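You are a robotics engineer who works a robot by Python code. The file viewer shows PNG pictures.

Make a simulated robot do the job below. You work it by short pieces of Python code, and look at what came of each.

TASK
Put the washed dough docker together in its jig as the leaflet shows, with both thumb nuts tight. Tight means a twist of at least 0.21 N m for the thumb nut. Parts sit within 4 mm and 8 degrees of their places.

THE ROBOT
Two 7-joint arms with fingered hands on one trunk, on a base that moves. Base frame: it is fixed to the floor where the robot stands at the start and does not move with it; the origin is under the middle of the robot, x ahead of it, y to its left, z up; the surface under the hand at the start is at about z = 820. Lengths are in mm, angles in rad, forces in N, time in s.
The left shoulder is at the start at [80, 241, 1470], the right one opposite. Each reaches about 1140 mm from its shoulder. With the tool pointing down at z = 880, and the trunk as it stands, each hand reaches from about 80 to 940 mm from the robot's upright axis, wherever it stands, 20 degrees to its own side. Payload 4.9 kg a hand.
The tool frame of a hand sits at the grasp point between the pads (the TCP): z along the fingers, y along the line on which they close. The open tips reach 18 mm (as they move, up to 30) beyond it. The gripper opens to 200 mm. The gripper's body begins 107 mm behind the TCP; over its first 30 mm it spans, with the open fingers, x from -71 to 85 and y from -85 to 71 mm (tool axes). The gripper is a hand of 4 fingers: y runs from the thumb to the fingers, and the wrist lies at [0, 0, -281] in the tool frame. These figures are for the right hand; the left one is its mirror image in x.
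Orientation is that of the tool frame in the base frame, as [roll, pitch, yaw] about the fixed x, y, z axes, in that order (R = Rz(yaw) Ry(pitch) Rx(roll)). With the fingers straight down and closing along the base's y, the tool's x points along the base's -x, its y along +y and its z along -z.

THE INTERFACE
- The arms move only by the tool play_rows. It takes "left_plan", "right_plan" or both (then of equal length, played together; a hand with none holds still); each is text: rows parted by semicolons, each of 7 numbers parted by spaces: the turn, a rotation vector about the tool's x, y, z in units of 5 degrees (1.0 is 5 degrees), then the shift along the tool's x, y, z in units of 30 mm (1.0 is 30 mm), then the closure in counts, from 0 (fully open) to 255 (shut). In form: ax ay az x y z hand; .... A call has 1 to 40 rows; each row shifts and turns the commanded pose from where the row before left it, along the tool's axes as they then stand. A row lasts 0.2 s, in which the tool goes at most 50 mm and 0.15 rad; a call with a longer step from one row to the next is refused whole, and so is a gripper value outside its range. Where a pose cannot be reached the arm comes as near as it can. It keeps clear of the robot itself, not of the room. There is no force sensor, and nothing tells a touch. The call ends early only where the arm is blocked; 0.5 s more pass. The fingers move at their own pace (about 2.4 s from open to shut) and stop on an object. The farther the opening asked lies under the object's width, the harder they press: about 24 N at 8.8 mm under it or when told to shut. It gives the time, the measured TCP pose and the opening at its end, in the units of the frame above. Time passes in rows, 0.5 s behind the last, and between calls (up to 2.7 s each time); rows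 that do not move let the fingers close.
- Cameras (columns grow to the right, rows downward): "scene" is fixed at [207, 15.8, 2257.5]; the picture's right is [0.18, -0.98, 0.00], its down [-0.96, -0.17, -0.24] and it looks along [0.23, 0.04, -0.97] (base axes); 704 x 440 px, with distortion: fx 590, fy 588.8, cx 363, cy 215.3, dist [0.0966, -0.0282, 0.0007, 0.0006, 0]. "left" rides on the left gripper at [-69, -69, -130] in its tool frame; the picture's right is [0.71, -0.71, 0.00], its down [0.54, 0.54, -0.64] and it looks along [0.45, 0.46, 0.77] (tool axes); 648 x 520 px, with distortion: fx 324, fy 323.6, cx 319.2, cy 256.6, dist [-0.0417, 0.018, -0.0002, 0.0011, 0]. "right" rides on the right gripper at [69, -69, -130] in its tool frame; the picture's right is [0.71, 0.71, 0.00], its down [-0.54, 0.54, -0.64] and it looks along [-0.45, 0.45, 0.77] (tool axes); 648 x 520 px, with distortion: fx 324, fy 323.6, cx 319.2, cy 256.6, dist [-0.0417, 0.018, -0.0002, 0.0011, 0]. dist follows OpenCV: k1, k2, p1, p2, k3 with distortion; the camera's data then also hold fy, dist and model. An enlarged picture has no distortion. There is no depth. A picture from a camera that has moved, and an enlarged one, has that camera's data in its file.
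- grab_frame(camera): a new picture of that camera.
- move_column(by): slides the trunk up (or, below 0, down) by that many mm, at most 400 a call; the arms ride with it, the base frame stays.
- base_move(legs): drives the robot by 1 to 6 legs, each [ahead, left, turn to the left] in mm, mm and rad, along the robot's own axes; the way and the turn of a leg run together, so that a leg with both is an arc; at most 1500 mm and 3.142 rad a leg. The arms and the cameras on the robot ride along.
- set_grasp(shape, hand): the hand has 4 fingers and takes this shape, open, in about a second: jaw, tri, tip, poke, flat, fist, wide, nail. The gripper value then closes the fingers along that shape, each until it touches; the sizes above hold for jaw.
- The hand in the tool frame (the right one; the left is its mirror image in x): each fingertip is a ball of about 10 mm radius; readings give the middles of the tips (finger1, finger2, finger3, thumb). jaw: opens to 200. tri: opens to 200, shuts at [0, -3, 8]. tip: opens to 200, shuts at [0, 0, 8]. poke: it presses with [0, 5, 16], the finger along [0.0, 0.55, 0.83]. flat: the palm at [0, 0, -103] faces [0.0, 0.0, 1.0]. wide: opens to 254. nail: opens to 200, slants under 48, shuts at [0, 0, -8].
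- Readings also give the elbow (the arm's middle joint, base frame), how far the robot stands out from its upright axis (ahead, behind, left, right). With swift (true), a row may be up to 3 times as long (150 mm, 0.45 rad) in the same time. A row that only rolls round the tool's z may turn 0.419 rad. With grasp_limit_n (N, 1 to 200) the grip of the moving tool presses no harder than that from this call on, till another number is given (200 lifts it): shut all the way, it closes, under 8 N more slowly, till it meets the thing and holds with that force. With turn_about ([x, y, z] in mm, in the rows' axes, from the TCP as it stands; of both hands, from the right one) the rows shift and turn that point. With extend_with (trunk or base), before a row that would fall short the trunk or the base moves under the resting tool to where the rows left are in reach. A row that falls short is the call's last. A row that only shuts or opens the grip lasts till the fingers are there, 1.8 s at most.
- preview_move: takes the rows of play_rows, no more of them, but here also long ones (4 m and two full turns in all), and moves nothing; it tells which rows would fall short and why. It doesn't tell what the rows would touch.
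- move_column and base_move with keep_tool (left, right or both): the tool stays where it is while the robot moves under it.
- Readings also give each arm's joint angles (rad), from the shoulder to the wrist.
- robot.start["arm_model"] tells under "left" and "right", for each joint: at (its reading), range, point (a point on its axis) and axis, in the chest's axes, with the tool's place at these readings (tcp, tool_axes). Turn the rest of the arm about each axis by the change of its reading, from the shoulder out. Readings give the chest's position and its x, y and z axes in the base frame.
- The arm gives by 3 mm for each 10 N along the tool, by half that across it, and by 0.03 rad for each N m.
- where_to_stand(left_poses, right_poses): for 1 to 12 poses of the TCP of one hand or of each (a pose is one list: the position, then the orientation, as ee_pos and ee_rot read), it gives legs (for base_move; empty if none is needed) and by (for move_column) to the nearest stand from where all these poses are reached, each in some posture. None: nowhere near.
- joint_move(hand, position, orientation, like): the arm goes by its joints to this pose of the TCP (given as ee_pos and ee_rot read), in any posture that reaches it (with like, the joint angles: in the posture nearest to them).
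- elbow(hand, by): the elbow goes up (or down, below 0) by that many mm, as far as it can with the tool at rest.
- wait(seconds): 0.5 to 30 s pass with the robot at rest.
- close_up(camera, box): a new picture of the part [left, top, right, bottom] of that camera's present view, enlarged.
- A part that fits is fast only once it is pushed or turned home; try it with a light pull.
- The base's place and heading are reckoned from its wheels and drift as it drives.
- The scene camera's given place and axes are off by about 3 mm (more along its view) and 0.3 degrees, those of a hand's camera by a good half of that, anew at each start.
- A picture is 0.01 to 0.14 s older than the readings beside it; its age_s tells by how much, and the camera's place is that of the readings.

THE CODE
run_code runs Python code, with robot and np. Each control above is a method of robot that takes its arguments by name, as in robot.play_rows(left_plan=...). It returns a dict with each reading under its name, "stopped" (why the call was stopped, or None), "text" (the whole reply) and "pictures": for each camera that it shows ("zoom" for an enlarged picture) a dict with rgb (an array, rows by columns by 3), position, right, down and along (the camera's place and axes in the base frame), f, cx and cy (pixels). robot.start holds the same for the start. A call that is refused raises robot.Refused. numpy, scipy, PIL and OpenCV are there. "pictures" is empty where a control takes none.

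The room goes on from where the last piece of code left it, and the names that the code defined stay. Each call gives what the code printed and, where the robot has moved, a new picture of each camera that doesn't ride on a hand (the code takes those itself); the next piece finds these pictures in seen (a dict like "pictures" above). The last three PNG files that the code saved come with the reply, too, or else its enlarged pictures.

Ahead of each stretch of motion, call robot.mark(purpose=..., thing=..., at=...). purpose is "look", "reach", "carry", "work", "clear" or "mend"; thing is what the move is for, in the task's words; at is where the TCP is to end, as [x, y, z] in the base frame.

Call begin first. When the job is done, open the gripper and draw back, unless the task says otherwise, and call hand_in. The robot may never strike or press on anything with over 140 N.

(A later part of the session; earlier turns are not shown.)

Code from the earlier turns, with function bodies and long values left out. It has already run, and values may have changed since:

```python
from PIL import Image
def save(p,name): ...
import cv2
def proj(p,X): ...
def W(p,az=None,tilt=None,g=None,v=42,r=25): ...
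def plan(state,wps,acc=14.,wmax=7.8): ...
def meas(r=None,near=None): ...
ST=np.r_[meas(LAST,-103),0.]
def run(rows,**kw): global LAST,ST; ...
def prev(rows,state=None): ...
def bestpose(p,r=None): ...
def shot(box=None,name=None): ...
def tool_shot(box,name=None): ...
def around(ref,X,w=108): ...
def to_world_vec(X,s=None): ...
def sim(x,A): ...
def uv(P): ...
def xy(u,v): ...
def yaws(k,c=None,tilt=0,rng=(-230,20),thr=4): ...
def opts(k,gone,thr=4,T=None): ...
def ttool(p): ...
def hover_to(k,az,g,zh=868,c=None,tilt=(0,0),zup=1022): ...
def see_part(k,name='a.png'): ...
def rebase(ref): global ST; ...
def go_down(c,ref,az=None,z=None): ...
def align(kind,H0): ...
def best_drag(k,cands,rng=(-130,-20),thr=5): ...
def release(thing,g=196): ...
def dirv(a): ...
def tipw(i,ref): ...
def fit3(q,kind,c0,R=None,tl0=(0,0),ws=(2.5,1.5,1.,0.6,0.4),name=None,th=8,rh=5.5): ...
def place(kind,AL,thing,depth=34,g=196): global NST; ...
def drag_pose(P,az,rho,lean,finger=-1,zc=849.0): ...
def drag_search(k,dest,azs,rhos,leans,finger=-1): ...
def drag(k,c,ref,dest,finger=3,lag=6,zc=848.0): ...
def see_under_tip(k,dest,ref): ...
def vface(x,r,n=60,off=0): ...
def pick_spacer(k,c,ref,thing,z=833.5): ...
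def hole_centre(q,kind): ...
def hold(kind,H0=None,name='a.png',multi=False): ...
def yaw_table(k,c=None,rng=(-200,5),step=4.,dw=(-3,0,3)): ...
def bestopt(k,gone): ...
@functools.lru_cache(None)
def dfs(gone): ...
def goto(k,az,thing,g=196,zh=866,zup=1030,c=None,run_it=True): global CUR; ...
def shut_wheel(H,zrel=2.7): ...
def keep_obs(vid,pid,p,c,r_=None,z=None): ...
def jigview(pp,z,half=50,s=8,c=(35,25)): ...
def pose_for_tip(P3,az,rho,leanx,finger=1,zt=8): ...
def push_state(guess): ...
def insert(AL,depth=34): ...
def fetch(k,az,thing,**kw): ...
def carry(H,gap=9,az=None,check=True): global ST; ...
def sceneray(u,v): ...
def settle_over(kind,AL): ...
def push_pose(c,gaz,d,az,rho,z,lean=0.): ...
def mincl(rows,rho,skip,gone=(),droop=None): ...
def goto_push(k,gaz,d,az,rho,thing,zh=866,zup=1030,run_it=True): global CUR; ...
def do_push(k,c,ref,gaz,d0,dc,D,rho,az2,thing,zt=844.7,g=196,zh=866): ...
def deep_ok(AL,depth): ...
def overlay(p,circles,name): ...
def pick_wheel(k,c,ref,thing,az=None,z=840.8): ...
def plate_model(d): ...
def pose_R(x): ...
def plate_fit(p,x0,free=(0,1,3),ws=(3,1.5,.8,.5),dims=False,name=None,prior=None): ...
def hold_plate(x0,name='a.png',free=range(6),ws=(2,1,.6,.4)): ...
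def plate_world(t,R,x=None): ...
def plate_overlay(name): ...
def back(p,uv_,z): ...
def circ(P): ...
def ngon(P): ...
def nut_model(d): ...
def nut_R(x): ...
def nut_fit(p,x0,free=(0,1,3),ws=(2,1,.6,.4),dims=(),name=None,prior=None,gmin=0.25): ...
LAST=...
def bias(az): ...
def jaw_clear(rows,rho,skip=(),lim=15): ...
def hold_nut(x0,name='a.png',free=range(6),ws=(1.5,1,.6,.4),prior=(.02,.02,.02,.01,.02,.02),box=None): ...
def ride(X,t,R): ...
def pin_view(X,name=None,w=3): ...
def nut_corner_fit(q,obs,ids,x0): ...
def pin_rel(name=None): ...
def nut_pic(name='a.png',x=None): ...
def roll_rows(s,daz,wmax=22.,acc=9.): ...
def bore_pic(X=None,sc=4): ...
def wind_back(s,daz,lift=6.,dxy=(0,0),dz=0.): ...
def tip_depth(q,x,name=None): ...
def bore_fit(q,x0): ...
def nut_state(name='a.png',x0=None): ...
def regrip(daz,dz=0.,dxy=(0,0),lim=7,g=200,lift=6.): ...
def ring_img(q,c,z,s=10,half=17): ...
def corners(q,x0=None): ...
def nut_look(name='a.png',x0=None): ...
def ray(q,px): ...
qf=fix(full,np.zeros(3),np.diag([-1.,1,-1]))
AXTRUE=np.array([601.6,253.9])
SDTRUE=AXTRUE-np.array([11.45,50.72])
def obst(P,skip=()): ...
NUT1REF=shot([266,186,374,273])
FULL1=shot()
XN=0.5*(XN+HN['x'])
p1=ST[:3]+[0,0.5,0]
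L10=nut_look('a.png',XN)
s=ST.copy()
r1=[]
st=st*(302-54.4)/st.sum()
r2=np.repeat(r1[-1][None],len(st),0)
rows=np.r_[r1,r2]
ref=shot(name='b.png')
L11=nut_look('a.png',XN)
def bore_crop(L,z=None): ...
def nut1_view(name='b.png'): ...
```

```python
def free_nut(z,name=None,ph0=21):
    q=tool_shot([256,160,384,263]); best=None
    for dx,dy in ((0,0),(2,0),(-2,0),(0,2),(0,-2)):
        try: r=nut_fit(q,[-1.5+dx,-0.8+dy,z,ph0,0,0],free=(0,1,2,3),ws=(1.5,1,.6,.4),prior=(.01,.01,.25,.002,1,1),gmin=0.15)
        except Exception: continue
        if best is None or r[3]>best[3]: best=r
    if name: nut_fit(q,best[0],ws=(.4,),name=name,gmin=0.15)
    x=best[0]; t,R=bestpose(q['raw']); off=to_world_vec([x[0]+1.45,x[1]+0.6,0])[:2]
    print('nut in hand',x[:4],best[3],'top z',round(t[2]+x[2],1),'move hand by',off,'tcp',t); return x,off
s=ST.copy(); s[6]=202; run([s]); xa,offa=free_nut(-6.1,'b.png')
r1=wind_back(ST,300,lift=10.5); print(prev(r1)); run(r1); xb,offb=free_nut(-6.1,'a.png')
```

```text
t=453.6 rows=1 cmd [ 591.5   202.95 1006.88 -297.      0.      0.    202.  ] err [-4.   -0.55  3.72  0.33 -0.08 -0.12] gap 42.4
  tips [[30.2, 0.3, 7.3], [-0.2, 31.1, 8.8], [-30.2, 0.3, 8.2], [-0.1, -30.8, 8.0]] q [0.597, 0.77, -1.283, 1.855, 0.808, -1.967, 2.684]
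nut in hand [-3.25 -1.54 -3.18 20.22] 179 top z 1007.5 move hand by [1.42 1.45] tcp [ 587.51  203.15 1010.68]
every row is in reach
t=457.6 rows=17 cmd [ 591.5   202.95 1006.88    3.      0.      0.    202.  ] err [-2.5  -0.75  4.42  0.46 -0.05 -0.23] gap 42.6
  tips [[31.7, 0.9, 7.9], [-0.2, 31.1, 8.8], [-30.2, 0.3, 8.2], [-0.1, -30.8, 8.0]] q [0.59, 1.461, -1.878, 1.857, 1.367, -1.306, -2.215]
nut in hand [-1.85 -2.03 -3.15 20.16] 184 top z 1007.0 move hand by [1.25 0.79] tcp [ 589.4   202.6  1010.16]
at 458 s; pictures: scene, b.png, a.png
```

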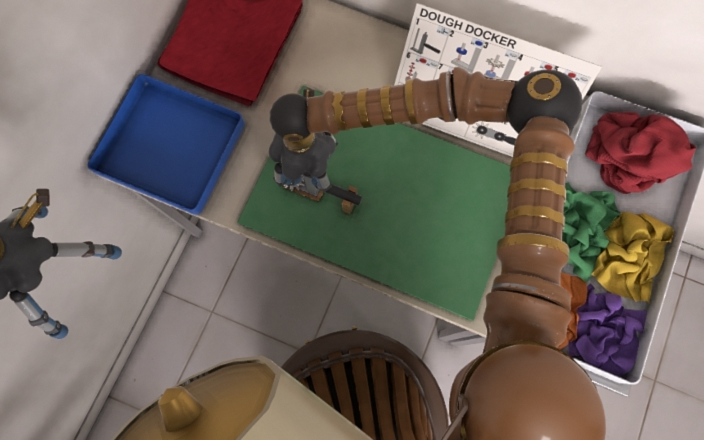

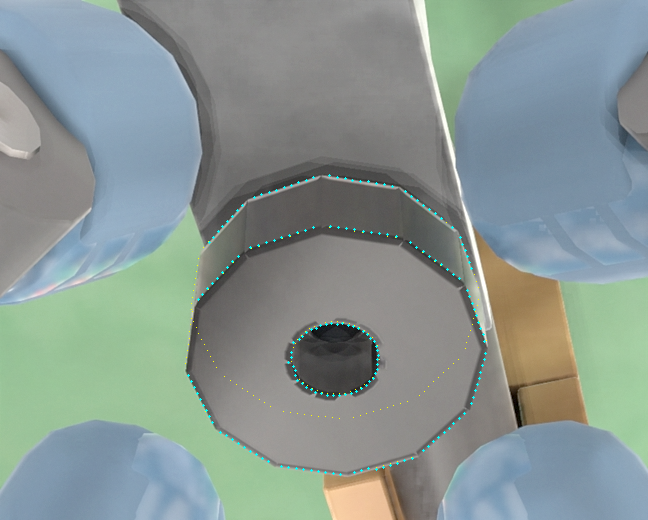

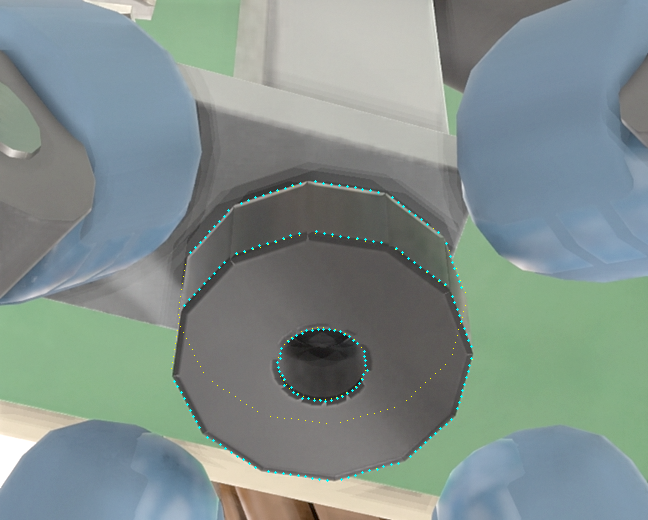

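```python
s=ST.copy(); s[:3]+=[0.4,0.3,0.4]; s2=s.copy(); s2[6]=255
run([s,s2],grasp_limit_n=7)
if LAST['right_finger_gap']<29:
    run(roll_rows(ST,-300,wmax=22)); XN=np.array([-1.6,-0.6,-6.8,20,0,0]); L12=nut_look('a.png',XN); x=nut1_view()
    Image.fromarray(np.hstack([bore_crop(L11),bore_crop(L12)])).save('c.png')
```

```text
t=458.9 rows=2 cmd [ 591.9   203.25 1007.28    3.      0.      0.    255.  ] err [-2.6   1.15  2.32  0.29 -0.05 -0.31] gap 24.4
  tips [[22.4, -0.7, 7.6], [0.3, 21.9, 8.7], [-21.3, -0.1, 7.3], [0.0, -21.6, 8.3]] q [0.588, 1.459, -1.878, 1.857, 1.365, -1.306, -2.21]
t=462.6 rows=16 cmd [ 591.9   203.25 1007.28 -297.      0.      0.    255.  ] err [-1.8  -0.25  0.82  0.45 -0.07  0.01] gap 23.1
  tips [[22.4, -0.7, 7.6], [-1.4, 21.6, 7.5], [-21.3, 0.6, 9.0], [0.0, -21.6, 8.3]] q [0.635, 0.908, -1.424, 1.85, 0.946, -1.852, 2.78]
phase in hand 18.0 [-1.06 -0.35] 30.68 az -296.55 az err 0.45 world phase 6.4 depth (np.float64(8.95), np.float64(22.5)) q7 2.78
first nut now [ 602.97  254.71 1000.37   16.8 ] 163 then [ 599.94  253.99 1001.06   16.63] 169
at 463 s; pictures: scene, a.png, b.png, c.png
```

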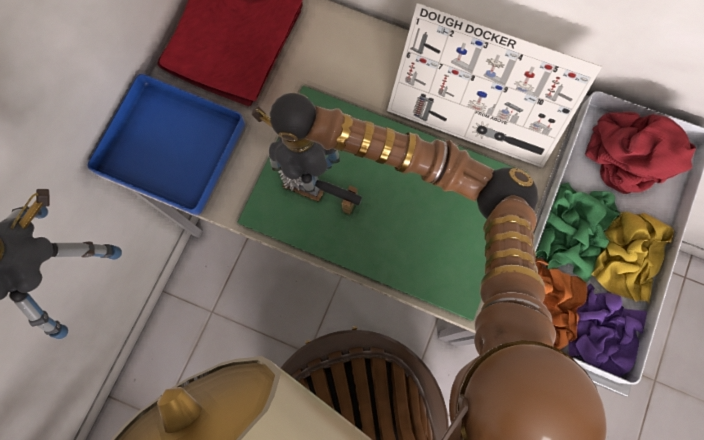

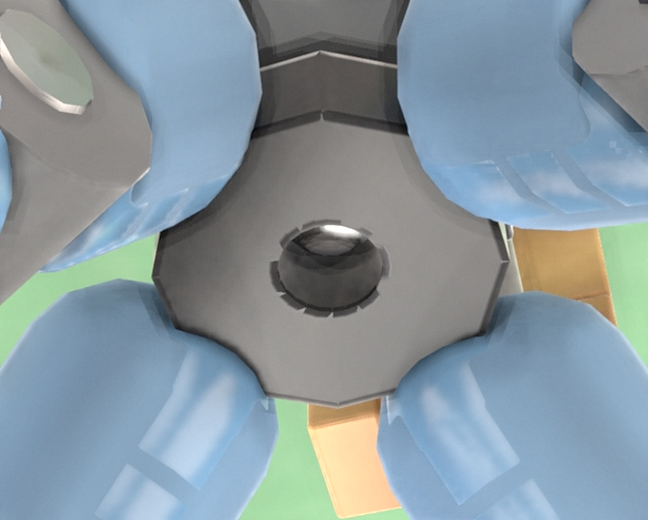

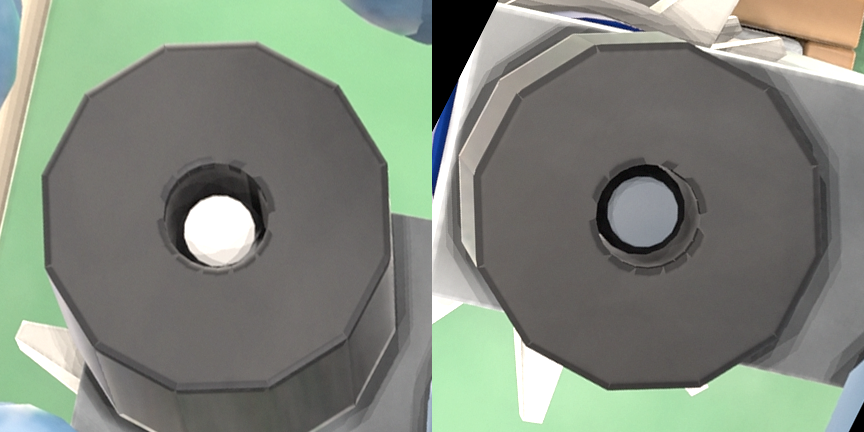

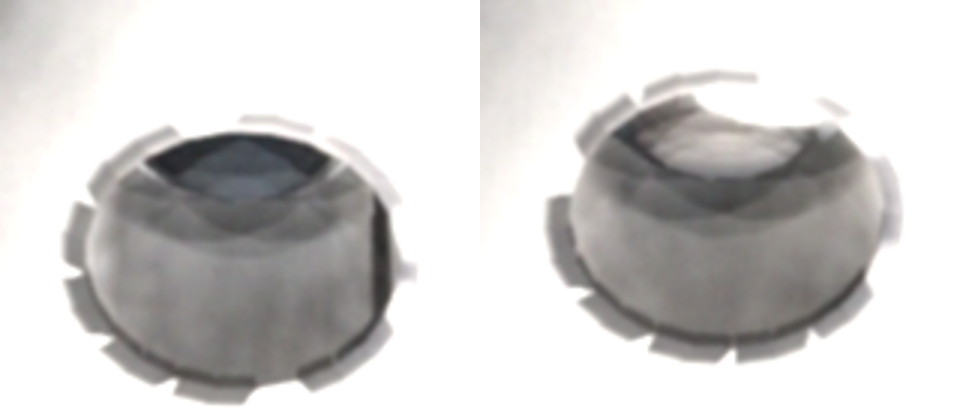

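```python
def reopen(daz,dz,dxy=(0,0),lift=11.5,ztop=1004.):
    s=ST.copy(); s[6]=202; r1=wind_back(s,daz,lift=lift,dz=dz,dxy=dxy); pv=prev(np.r_[[s],r1])
    if 'every row' not in pv: print(pv); return None
    run(np.r_[[s],r1]); return free_nut(ztop-meas()[2],'a.png',ph0=18)
xb,offb=reopen(300,1.8,lift=13)
```

```text
t=467.9 rows=18 cmd [ 591.9   203.25 1009.08    3.      0.      0.    202.  ] err [-2.8  -0.75  4.02  0.35 -0.1  -0.11] gap 39.5
  tips [[30.0, 0.3, 7.9], [0.8, 30.5, 8.2], [-30.3, -0.5, 8.0], [0.1, -31.2, 9.3]] q [0.583, 1.473, -1.888, 1.854, 1.375, -1.292, -2.211]
nut in hand [-2.35 -0.97 -6.47 18.09] 173 top z 1006.3 move hand by [ 0.92 -0.33] tcp [ 589.32  202.89 1012.8 ]
at 468 s; pictures: scene, a.png
```

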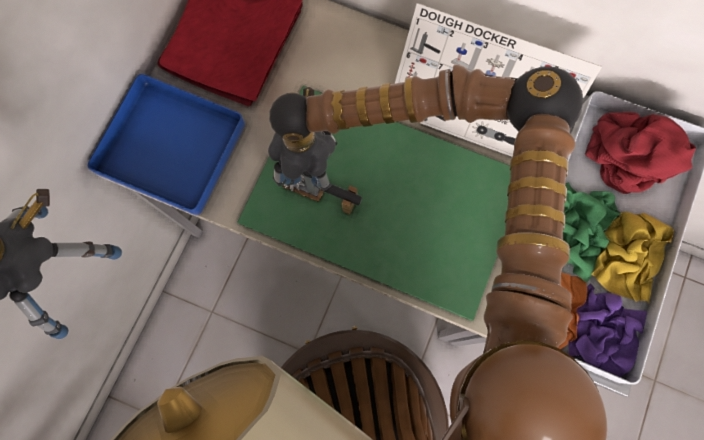

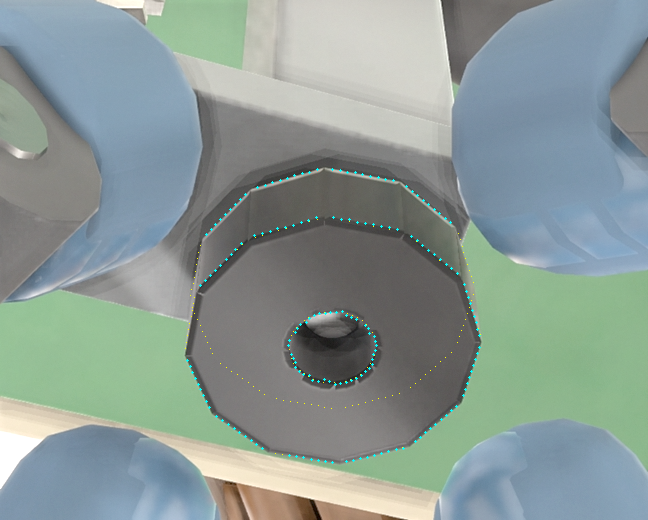

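```python
def stroke(daz,ztop):
    s2=ST.copy(); s2[6]=255
    run([s2],grasp_limit_n=7); print('gripped at z',meas()[2]); x0=np.array([-1.6,-0.6,ztop-meas()[2],18,0,0]); La=nut_look('b.png',x0)
    if LAST['right_finger_gap']>29 or LAST['right_finger_gap']<15: print('CHECK'); return None
    run(roll_rows(ST,daz,wmax=22)); x0[2]=ztop+daz/288-meas()[2]; Lb=nut_look('a.png',x0); return La,Lb
La,Lb=stroke(-300,1004.2); x=nut1_view('c.png')
```

```text
t=469.0 rows=1 cmd [ 591.9   203.25 1009.08    3.      0.      0.    255.  ] err [-2.4  -0.45  4.22  0.23 -0.18 -0.2 ] gap 21.7
  tips [[22.6, -0.5, 7.8], [-0.3, 23.8, 8.5], [-22.4, 0.3, 8.0], [0.0, -21.5, 8.5]] q [0.583, 1.473, -1.888, 1.854, 1.377, -1.292, -2.21]
gripped at z 1013.3
phase in hand 16.1 [-0.54  0.46] 30.77 az 3.23 az err 0.23 world phase 4.3 depth (np.float64(8.95), np.float64(19.4)) q7 -2.21
t=472.6 rows=16 cmd [ 591.9   203.25 1009.08 -297.      0.      0.    255.  ] err [-1.5  -0.65  8.02  0.39  0.08 -0.25] gap 20.9
  tips [[15.6, 0.3, 6.5], [-0.5, 16.1, 6.3], [-17.0, -0.7, 6.1], [0.3, -14.3, 5.7]] q [0.634, 0.909, -1.41, 1.855, 0.953, -1.861, 2.782]
phase in hand 7.7 [ 0.25 -0.81] 30.49 az -296.61 az err 0.39 world phase 26.1 depth (np.float64(4.95), np.float64(5.9)) q7 2.782
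first nut now [ 602.02  254.98 1001.42   17.06] 166 then [ 599.94  253.99 1001.06   16.63] 169
at 473 s; pictures: scene, b.png, a.png, c.png
```

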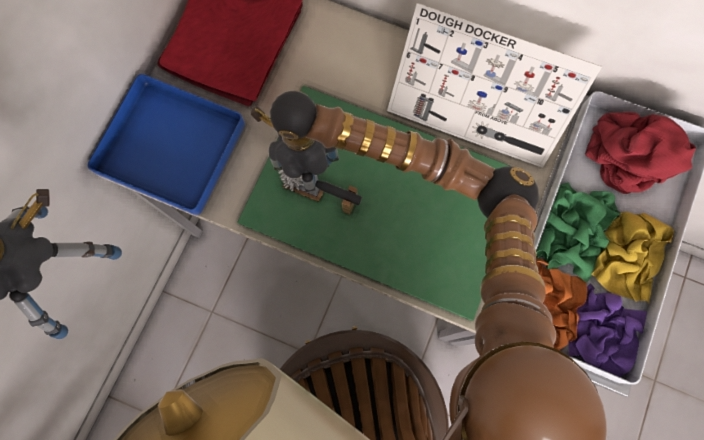

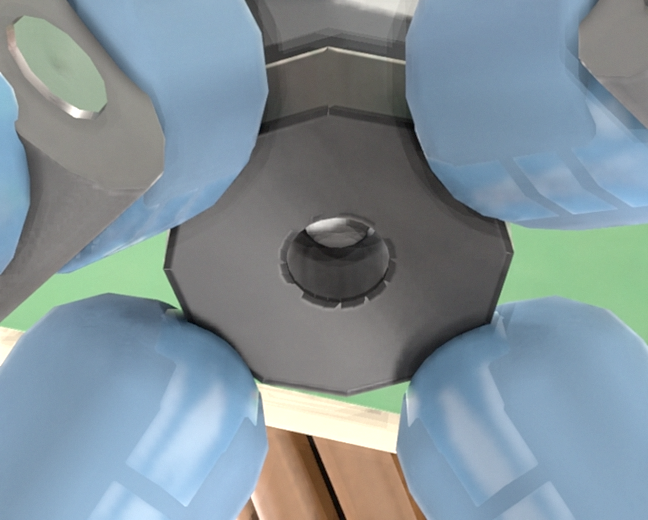

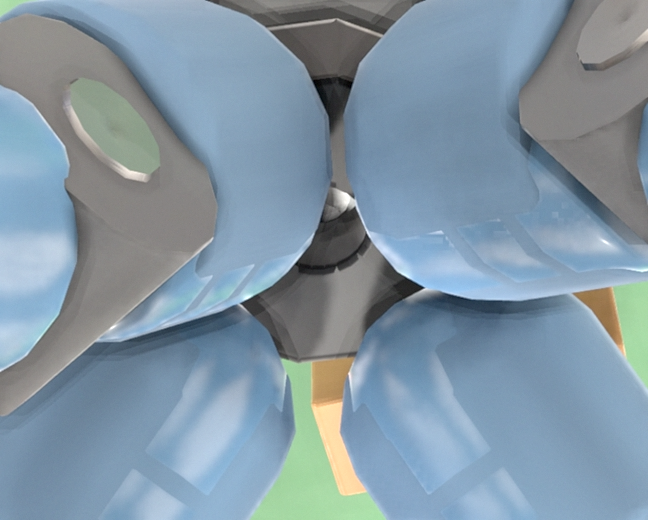

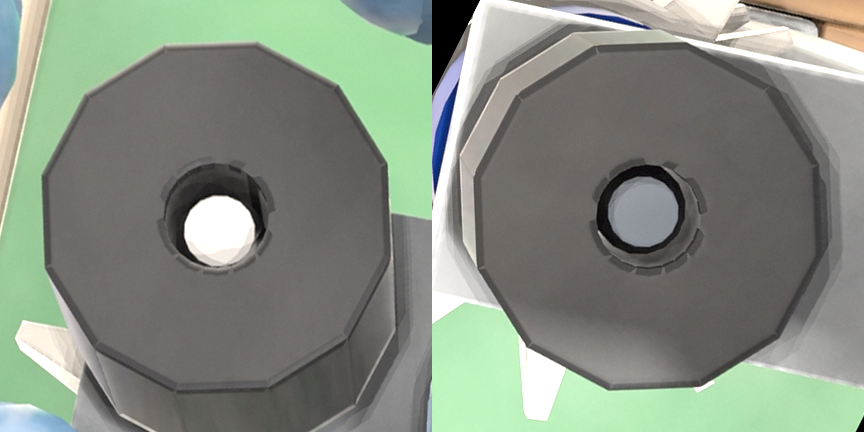

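```python
s=ST.copy(); s[6]=202; s[2]+=1.5
run([s,s,s]); xa,offa=free_nut(1003.3-meas()[2],'a.png',ph0=15)
def top_of(L,z): return ring_img(L['q'],L['c'],z,s=26,half=8)
Lc=nut_look('b.png',xa); Image.fromarray(np.hstack([top_of(La,-9.1),top_of(Lc,xa[2])])).save('c.png')
```

```text
t=473.5 rows=3 cmd [ 591.9   203.25 1010.58 -297.      0.      0.    202.  ] err [-1.7  -0.45  3.52  0.22  0.03  0.29] gap 41.8
  tips [[30.2, -0.2, 7.6], [-0.2, 30.2, 8.3], [-30.8, -0.2, 8.3], [0.2, -32.2, 8.0]] q [0.63, 0.913, -1.417, 1.854, 0.953, -1.864, 2.789]
nut in hand [-1.31 -2.1  -9.41  8.26] 188 top z 1004.0 move hand by [-0.6   1.38] tcp [ 590.75  202.95 1013.38]
phase in hand 8.1 [-1.35 -2.14] 29.78 az -296.78 az err 0.22 world phase 26.3 depth (np.float64(7.9), np.float64(35.3)) q7 2.789
at 474 s; pictures: scene, a.png, b.png, c.png
```

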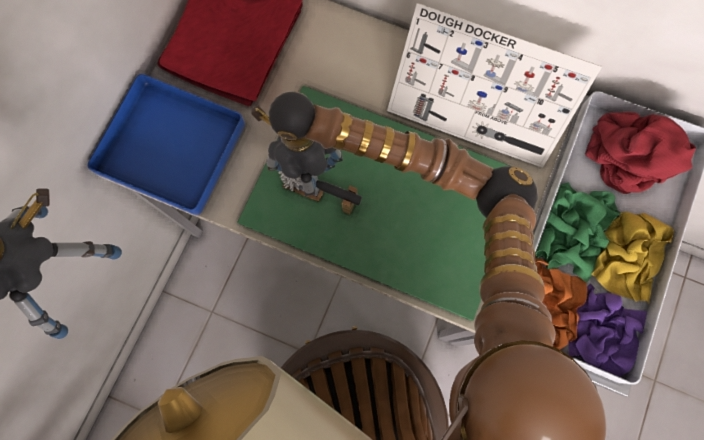

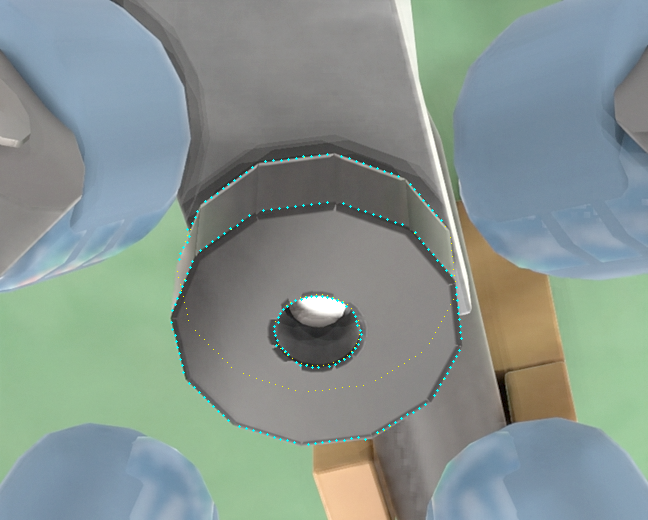

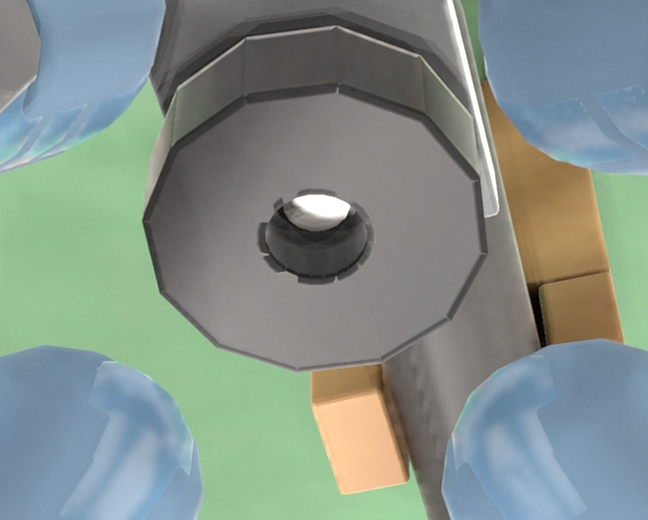

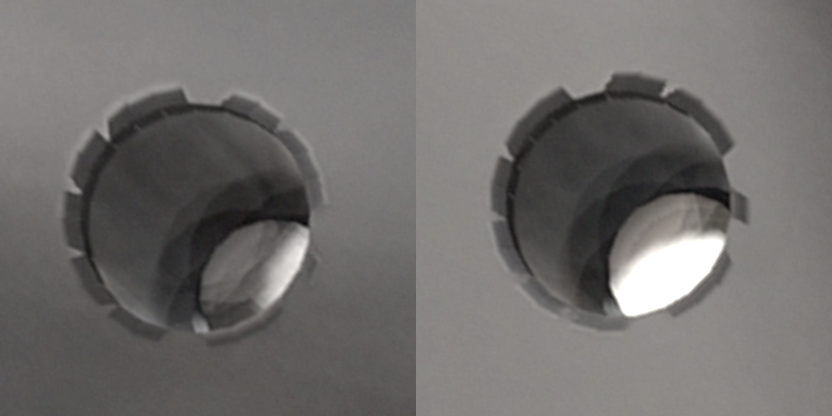

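```python
pl=robot.grab_frame(camera='left')['pictures']['left']; save(pl,'a.png'); print(pl['position'],pl['along'],proj(pl,np.r_[SDTRUE,1000]))
```

```text
[ 358.1  559.3 1314.3] [-0.61  0.2  -0.77] [  9226221.89 -16094836.  ]
at 474 s; pictures: a.png
```

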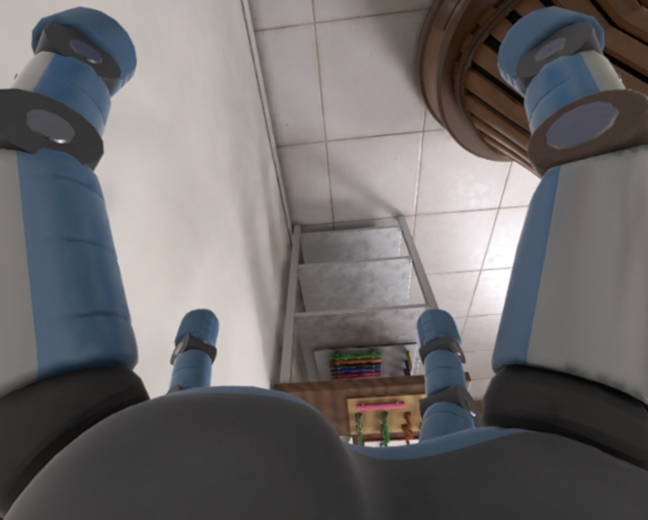

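```python
o=np.array(qf['position'])
for nm,px,ax_ in (('f2 distal',(374,290),0),('f2 middle',(418,372),0),('f3 distal',(266,288),1),('f3 middle',(224,370),1),('f2 tip',(349,256),0),('f3 tip',(290,254),1)):
    d=ray(qf,px); X=o+d*([-1.4,-0.6][ax_]-o[ax_])/d[ax_]; print(nm,X)
im=np.asarray(FULL1['rgb']).astype(np.uint8)
q=tool_shot([215,215,425,385]); im=np.asarray(q['rgb']).astype(np.uint8).copy()
for ax_,sg in ((1,1),(0,1)):
    for r,z in ((30.5,-8),(42,5),(50,5),(42,15),(50,15),(58,15),(50,25),(58,25)):
        X=np.array([-1.4,-0.6,z],float); X[ax_]+=sg*r; u,v=proj(q,X); cv2.circle(im,(int(u),int(v)),2,(255,255,0),-1); cv2.putText(im,'%d,%d'%(r,z),(int(u)+4,int(v)),0,0.35,(255,255,0),1)
Image.fromarray(im).save('a.png')
```

```text
f2 distal [-1.4  38.71  8.28]
f2 middle [-1.4  64.05 44.66]
f3 distal [39.79 -0.6   5.39]
f3 middle [64.03 -0.6  43.09]
f2 tip [-1.4  20.42 -4.01]
f3 tip [21.95 -0.6  -7.75]
at 474 s; pictures: a.png
```

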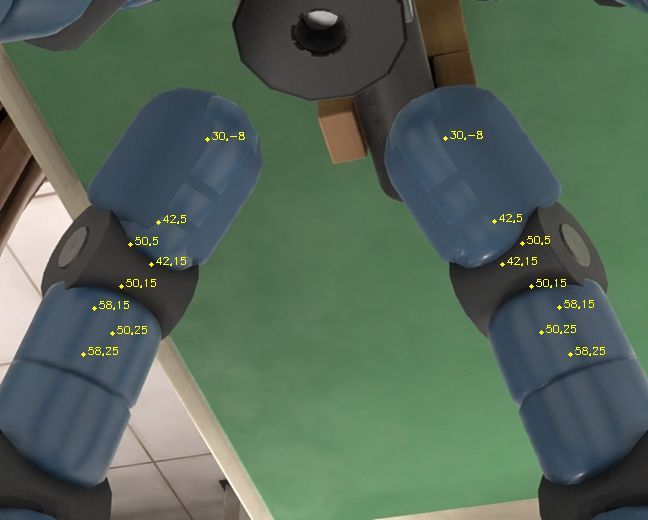

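```python
s=ST.copy(); r1=wind_back(s,330,lift=11,dz=1.7,dxy=(0,0.4)); r1[3:,6]=235
print(prev(r1)); run(r1); ref=shot(); print(ref['t'])
q=tool_shot([266,170,374,257]); save(q,'b.png')
```

```text
every row is in reach
t=477.8 rows=19 cmd [ 591.9   203.65 1012.28   33.      0.      0.    235.  ] err [-2.9   0.15  5.92  0.31  0.03 -0.16] gap 15.8
  tips [[17.4, 0.1, 7.8], [0.1, 18.4, 8.0], [-16.8, -1.1, 7.7], [-0.5, -18.0, 7.7]] q [0.574, 1.508, -1.904, 1.857, 1.405, -1.267, -2.731]
[ 589.19  203.55 1017.75]
at 478 s; pictures: scene, b.png
```

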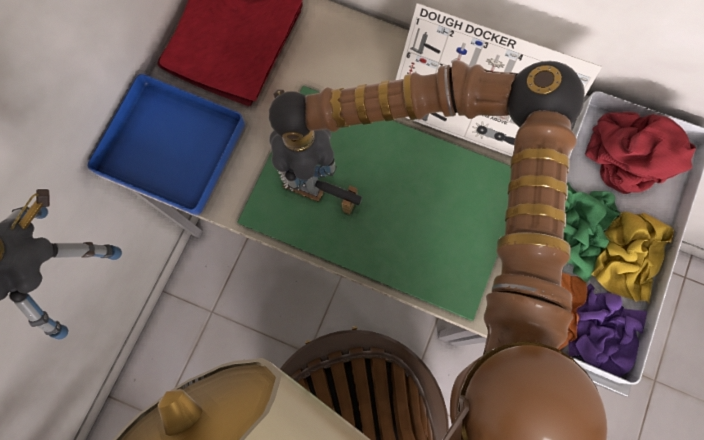

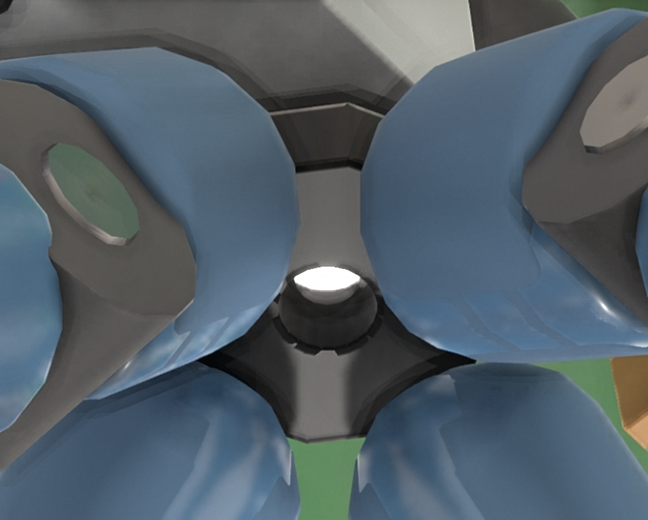

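```python
s=ST.copy(); s[2]-=0.9; s[3]-=4
rows=np.r_[[s],roll_rows(s,-326,wmax=22)]; print(prev(rows)); run(rows)
q2=tool_shot([266,170,374,257]); save(q2,'a.png'); x=nut1_view('c.png')
```

```text
every row is in reach
t=482.0 rows=18 cmd [ 591.9   203.65 1011.38 -297.      0.      0.    235.  ] err [-3.1  -0.85  6.32  0.62  0.04  0.05] gap 15.2
  tips [[17.4, 0.1, 7.8], [0.1, 18.4, 8.0], [-17.3, 0.2, 7.7], [-0.3, -17.0, 8.4]] q [0.63, 0.916, -1.414, 1.855, 0.955, -1.862, 2.784]
first nut now [ 601.54  254.71 1000.88   17.09] 169 then [ 599.94  253.99 1001.06   16.63] 169
at 482 s; pictures: scene, a.png, c.png
```

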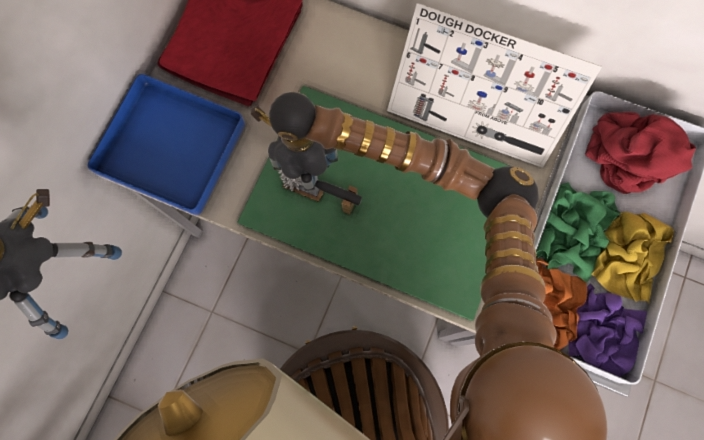

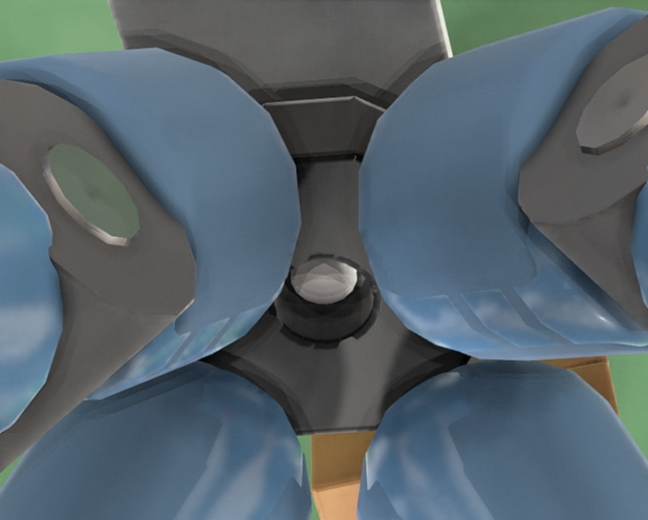

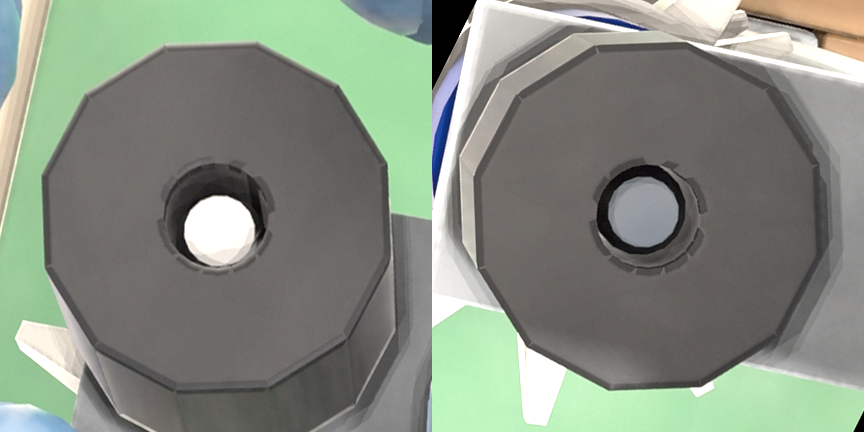

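```python
r1=wind_back(ST,330,lift=9,dz=-0.8); print(prev(r1)); run(r1); q1=tool_shot([266,170,374,257]); save(q1,'b.png')
s=ST.copy(); s[2]-=0.7; s[3]-=4
rows=np.r_[[s],roll_rows(s,-301.5,wmax=22)]; print(prev(rows)); run(rows)
q2=tool_shot([266,170,374,257]); save(q2,'a.png')
```

```text
every row is in reach
t=486.3 rows=19 cmd [ 591.9   203.65 1010.58   33.      0.      0.    235.  ] err [-2.1   0.15  7.92  0.37 -0.32  0.16] gap 15.5
  tips [[17.4, 0.1, 7.8], [-1.5, 17.3, 7.6], [-18.0, -1.3, 7.9], [-0.3, -17.0, 8.4]] q [0.559, 1.529, -1.93, 1.852, 1.415, -1.241, -2.723]
every row is in reach
t=490.2 rows=17 cmd [ 591.9   203.65 1009.88 -272.5     0.      0.    235.  ] err [-3.   -0.15  6.22  0.7  -0.02  0.19] gap 16.8
  tips [[16.0, -0.6, 7.3], [0.8, 15.6, 7.0], [-17.8, 3.0, 8.4], [-0.6, -16.3, 6.6]] q [0.642, 1.047, -1.532, 1.854, 1.07, -1.744, 2.433]
at 490 s; pictures: scene, b.png, a.png
```

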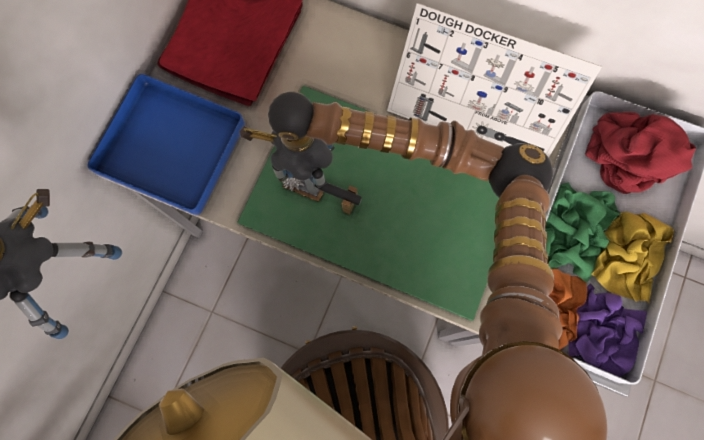

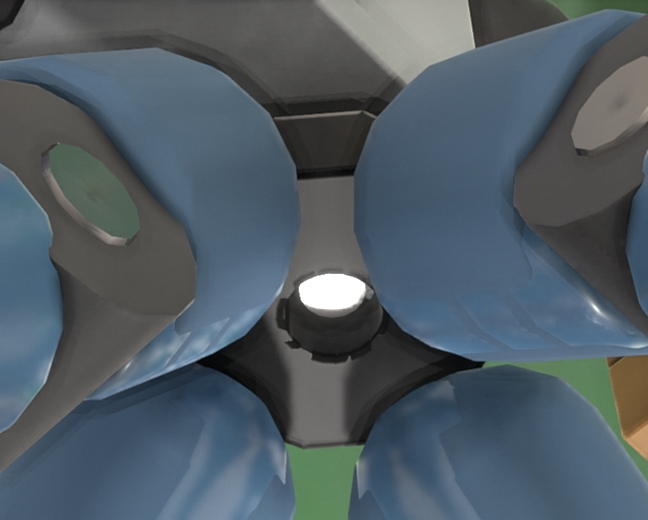

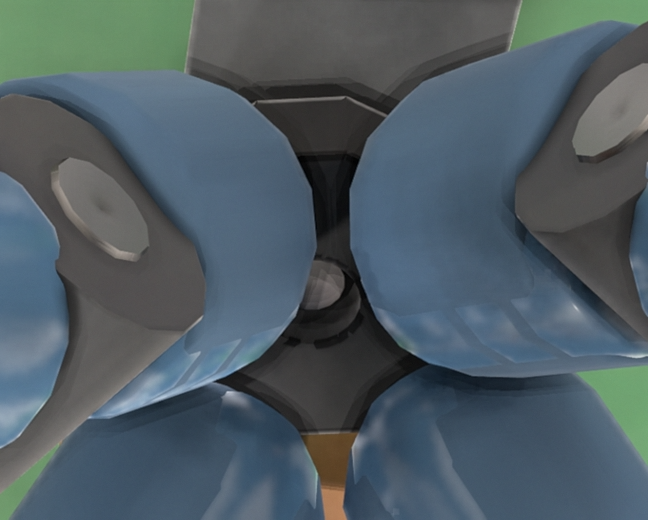

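```python
s=ST.copy(); s[6]=204; s[2]+=1.5; s2=s.copy(); s2[2]-=1.0
run([s,s,s,s2]); xa,offa=free_nut(1001.0-meas()[2],'a.png',ph0=7)
Ld=nut_look('b.png',xa); x=nut1_view('c.png')
```

```text
t=491.4 rows=4 cmd [ 591.9   203.65 1010.38 -272.5     0.      0.    204.  ] err [-2.2  -1.25  1.72  0.3  -0.06  0.15] gap 38.6
  tips [[28.8, -0.3, 7.7], [0.3, 30.3, 8.5], [-30.1, 0.1, 7.7], [-0.1, -28.9, 8.4]] q [0.646, 1.044, -1.536, 1.852, 1.065, -1.74, 2.435]
nut in hand [ -2.26  -1.59 -10.37   3.35] 182 top z 1002.2 move hand by [-0.07  1.28] tcp [ 589.27  202.75 1012.57]
phase in hand 3.0 [-2.29 -1.62] 29.77 az -272.2 az err 0.3 world phase 15.8 depth (np.float64(3.05), np.float64(71.6)) q7 2.435
first nut now [ 601.03  255.65 1000.88   17.01] 159 then [ 599.94  253.99 1001.06   16.63] 169
at 491 s; pictures: scene, a.png, b.png, c.png
```

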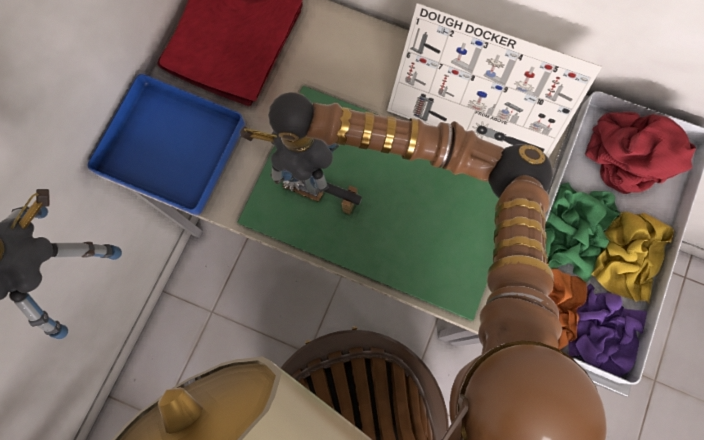

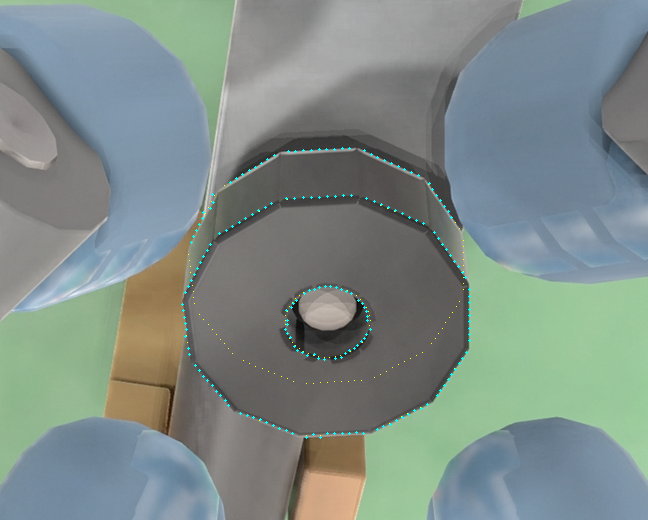

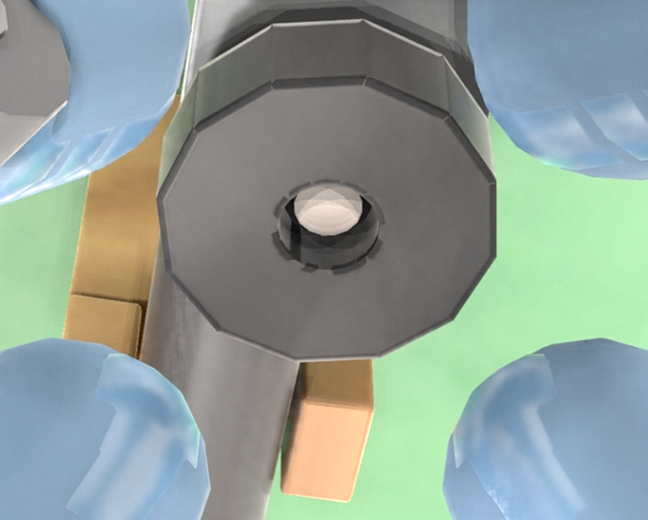

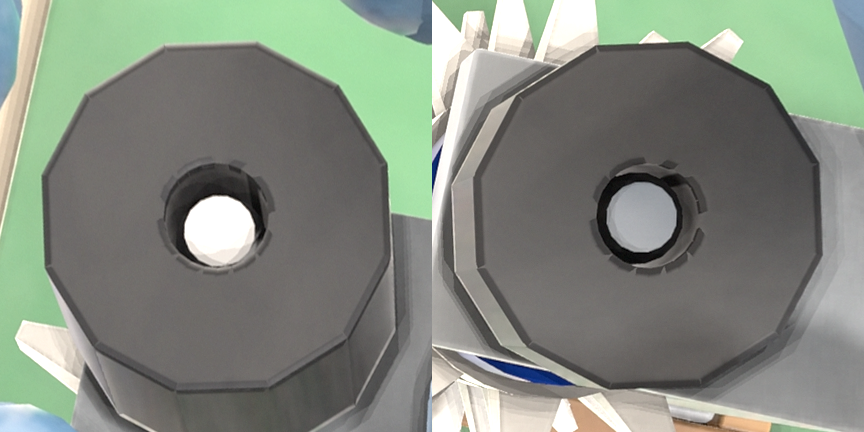

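```python
r1=wind_back(ST,305.5,lift=13,dz=0.6,dxy=(0,0.5)); r1[3:,6]=235; print(prev(r1)); run(r1); q1=tool_shot([266,170,374,257]); save(q1,'b.png')
s=ST.copy(); s[2]-=0.7; s[3]-=4
rows=np.r_[[s],roll_rows(s,-326,wmax=22)]; print(prev(rows)); run(rows)
q2=tool_shot([266,170,374,257]); save(q2,'a.png')
```

```text
every row is in reach
t=495.6 rows=18 cmd [ 591.9   204.15 1010.98   33.      0.      0.    235.  ] err [-3.6   0.75  5.42  0.48 -0.34  0.04] gap 18.1
  tips [[11.3, 0.5, 4.8], [-0.1, 11.8, 4.7], [-13.6, 0.5, 4.1], [0.8, -14.4, 4.9]] q [0.565, 1.515, -1.922, 1.854, 1.405, -1.25, -2.724]
every row is in reach
t=499.7 rows=18 cmd [ 591.9   204.15 1010.28 -297.      0.      0.    235.  ] err [-2.2  -1.35  7.32  0.28 -0.01 -0.34] gap 16.6
  tips [[16.5, -1.0, 6.5], [1.2, 14.6, 7.5], [-16.3, 1.7, 6.6], [0.0, -17.6, 8.3]] q [0.637, 0.942, -1.438, 1.857, 0.981, -1.834, 2.806]
at 500 s; pictures: scene, b.png, a.png
```

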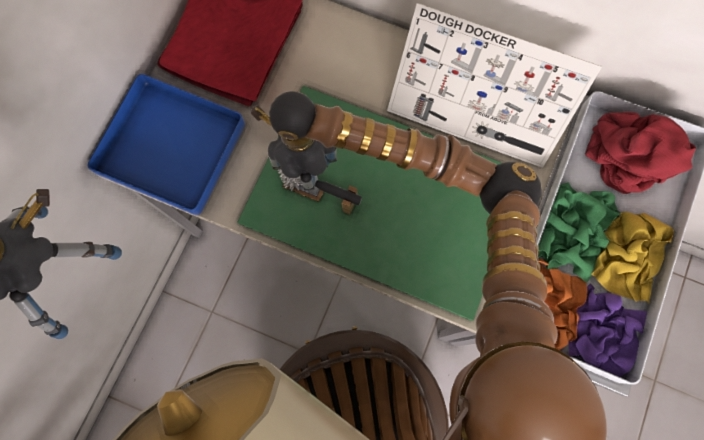

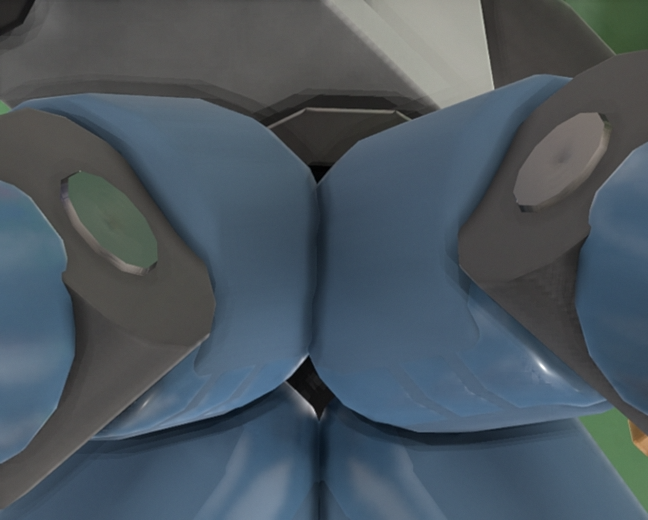

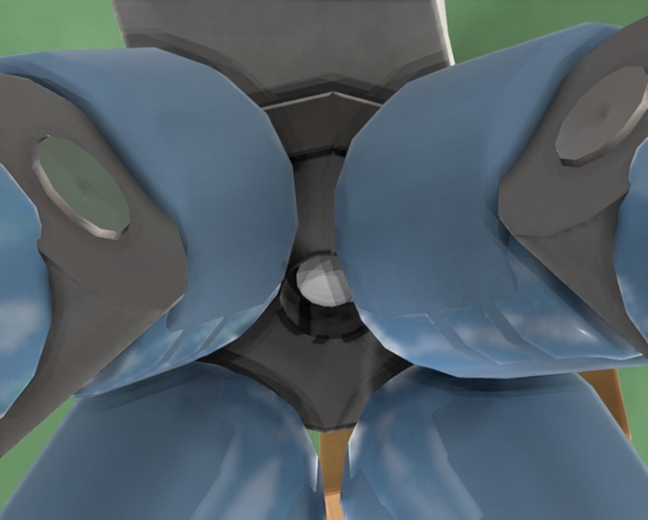

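```python
robot.mark(purpose='work',thing='second thumb nut, tightened',at=[590,203,1006])
s=ST.copy(); s[6]=204; s[2]+=3
rows=[s,s+np.r_[0,0,1,3,0,0,0],s+np.r_[0,0,1,10,0,0,0],s+np.r_[0,0.2,0,18,0,0,0],s+np.r_[0,0.4,-3,23,0,0,0],s+np.r_[0,0.5,-6,24.5,0,0,0],s+np.r_[0,0.5,-8.2,24.5,0,0,0]]
run(rows); xa,offa=free_nut(1001.8-meas()[2],'a.png',ph0=3)
Le=nut_look('b.png',xa); x=nut1_view('c.png')
```

```text
t=501.6 rows=7 cmd [ 591.9   204.65 1005.08 -272.5     0.      0.    204.  ] err [-3.1  -0.15  2.72  0.36 -0.11 -0.05] gap 41.0
  tips [[29.7, -0.2, 7.7], [-0.1, 30.0, 8.3], [-29.5, 0.4, 7.4], [-0.8, -30.2, 8.6]] q [0.644, 0.993, -1.508, 1.848, 1.018, -1.77, 2.41]
nut in hand [ -1.6   -0.56  -4.81 -10.65] 151 top z 1003.1 move hand by [0.14 0.07] tcp [ 588.92  205.04 1007.87]
phase in hand 19.2 [-1.64 -0.61] 29.72 az -272.14 az err 0.36 world phase 2.1 depth (np.float64(3.0), np.float64(74.8)) q7 2.41
first nut now [ 601.1   256.52 1001.46   16.86] 162 then [ 599.94  253.99 1001.06   16.63] 169
at 502 s; pictures: scene, a.png, b.png, c.png
```

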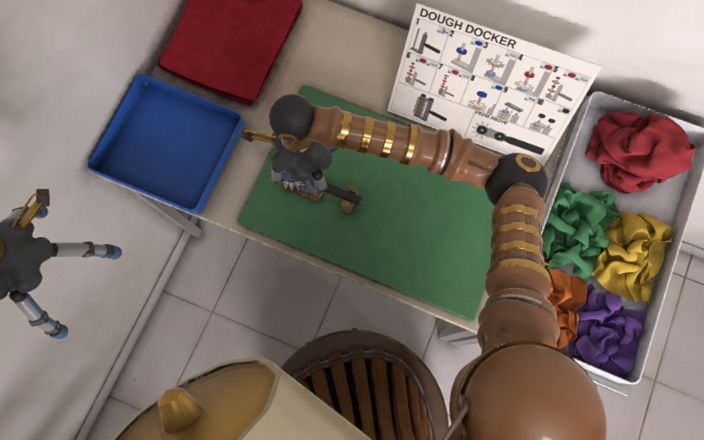

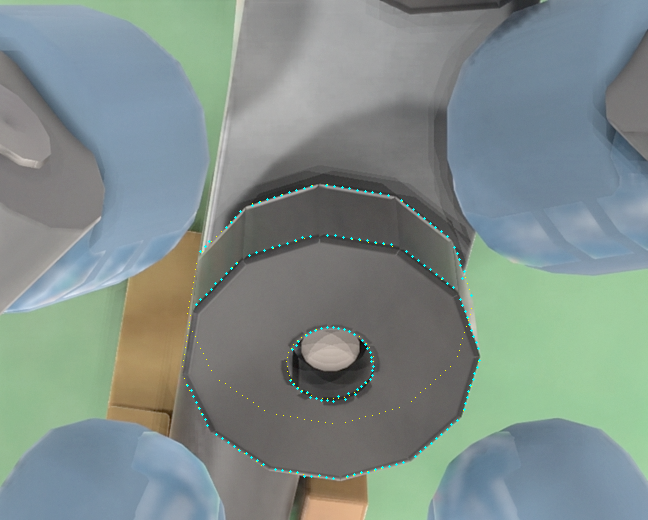

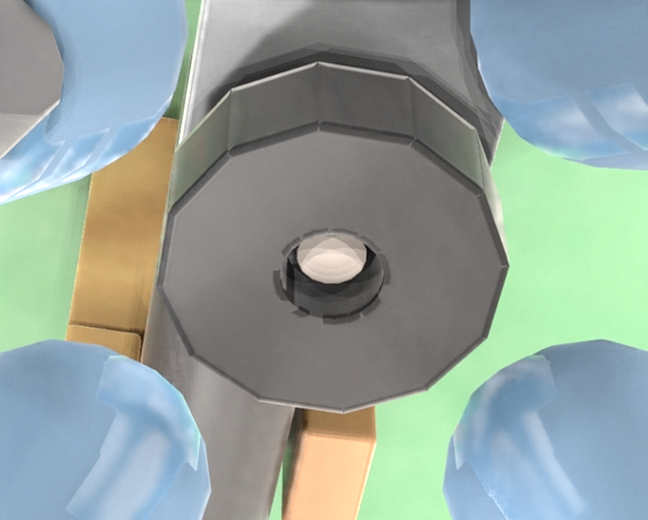

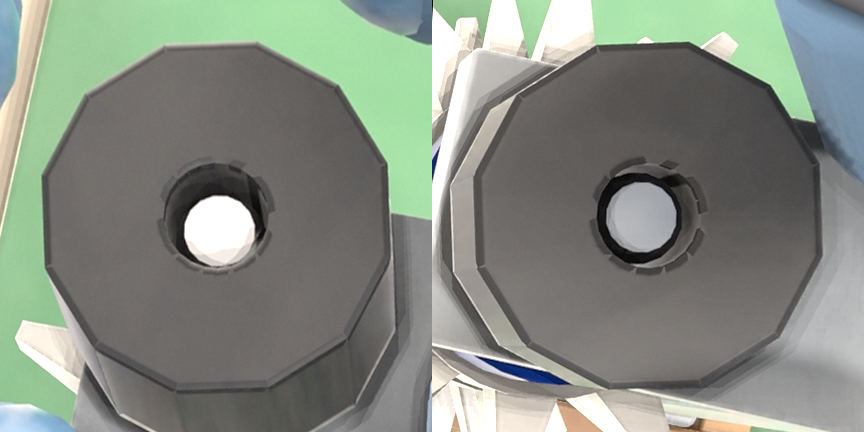

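```python
s=ST.copy(); s[2]-=1.0; s2=s.copy(); s2[6]=255
run([s,s2],grasp_limit_n=16); x0=np.array([-1.6,-0.6,-4.6,19,0,0]); Lf=nut_look('b.png',x0)
if 18<LAST['right_finger_gap']<29:
    run(roll_rows(ST,-24,wmax=6,acc=4)); Lg=nut_look('a.png',x0); x=nut1_view('c.png')
```

```text
t=503.3 rows=2 cmd [ 591.9   204.65 1004.08 -272.5     0.      0.    255.  ] err [-2.2  -1.05  3.12  0.36 -0.11 -0.05] gap 25.5
  tips [[20.5, 0.9, 8.3], [-0.5, 21.3, 7.9], [-22.3, -0.6, 7.3], [0.3, -20.9, 6.7]] q [0.642, 0.993, -1.508, 1.845, 1.018, -1.768, 2.407]
phase in hand 18.3 [-0.4  -0.61] 29.97 az -272.14 az err 0.36 world phase 1.2 depth (np.float64(3.0), np.float64(73.9)) q7 2.407
t=505.0 rows=5 cmd [ 591.9   204.65 1004.08 -296.5     0.      0.    255.  ] err [-1.9  -0.85  3.12  0.75 -0.12  0.18] gap 25.5
  tips [[20.5, -0.1, 7.0], [-0.5, 21.3, 7.9], [-22.3, -0.6, 7.3], [0.3, -20.9, 6.7]] q [0.634, 0.935, -1.452, 1.843, 0.965, -1.826, 2.786]
phase in hand 17.9 [-0.52 -0.58] 30.0 az -295.75 az err 0.75 world phase 7.2 depth (np.float64(2.9), np.float64(130.7)) q7 2.786
first nut now [ 601.66  255.49 1001.86   16.98] 160 then [ 599.94  253.99 1001.06   16.63] 169
at 505 s; pictures: scene, b.png, a.png, c.png
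```

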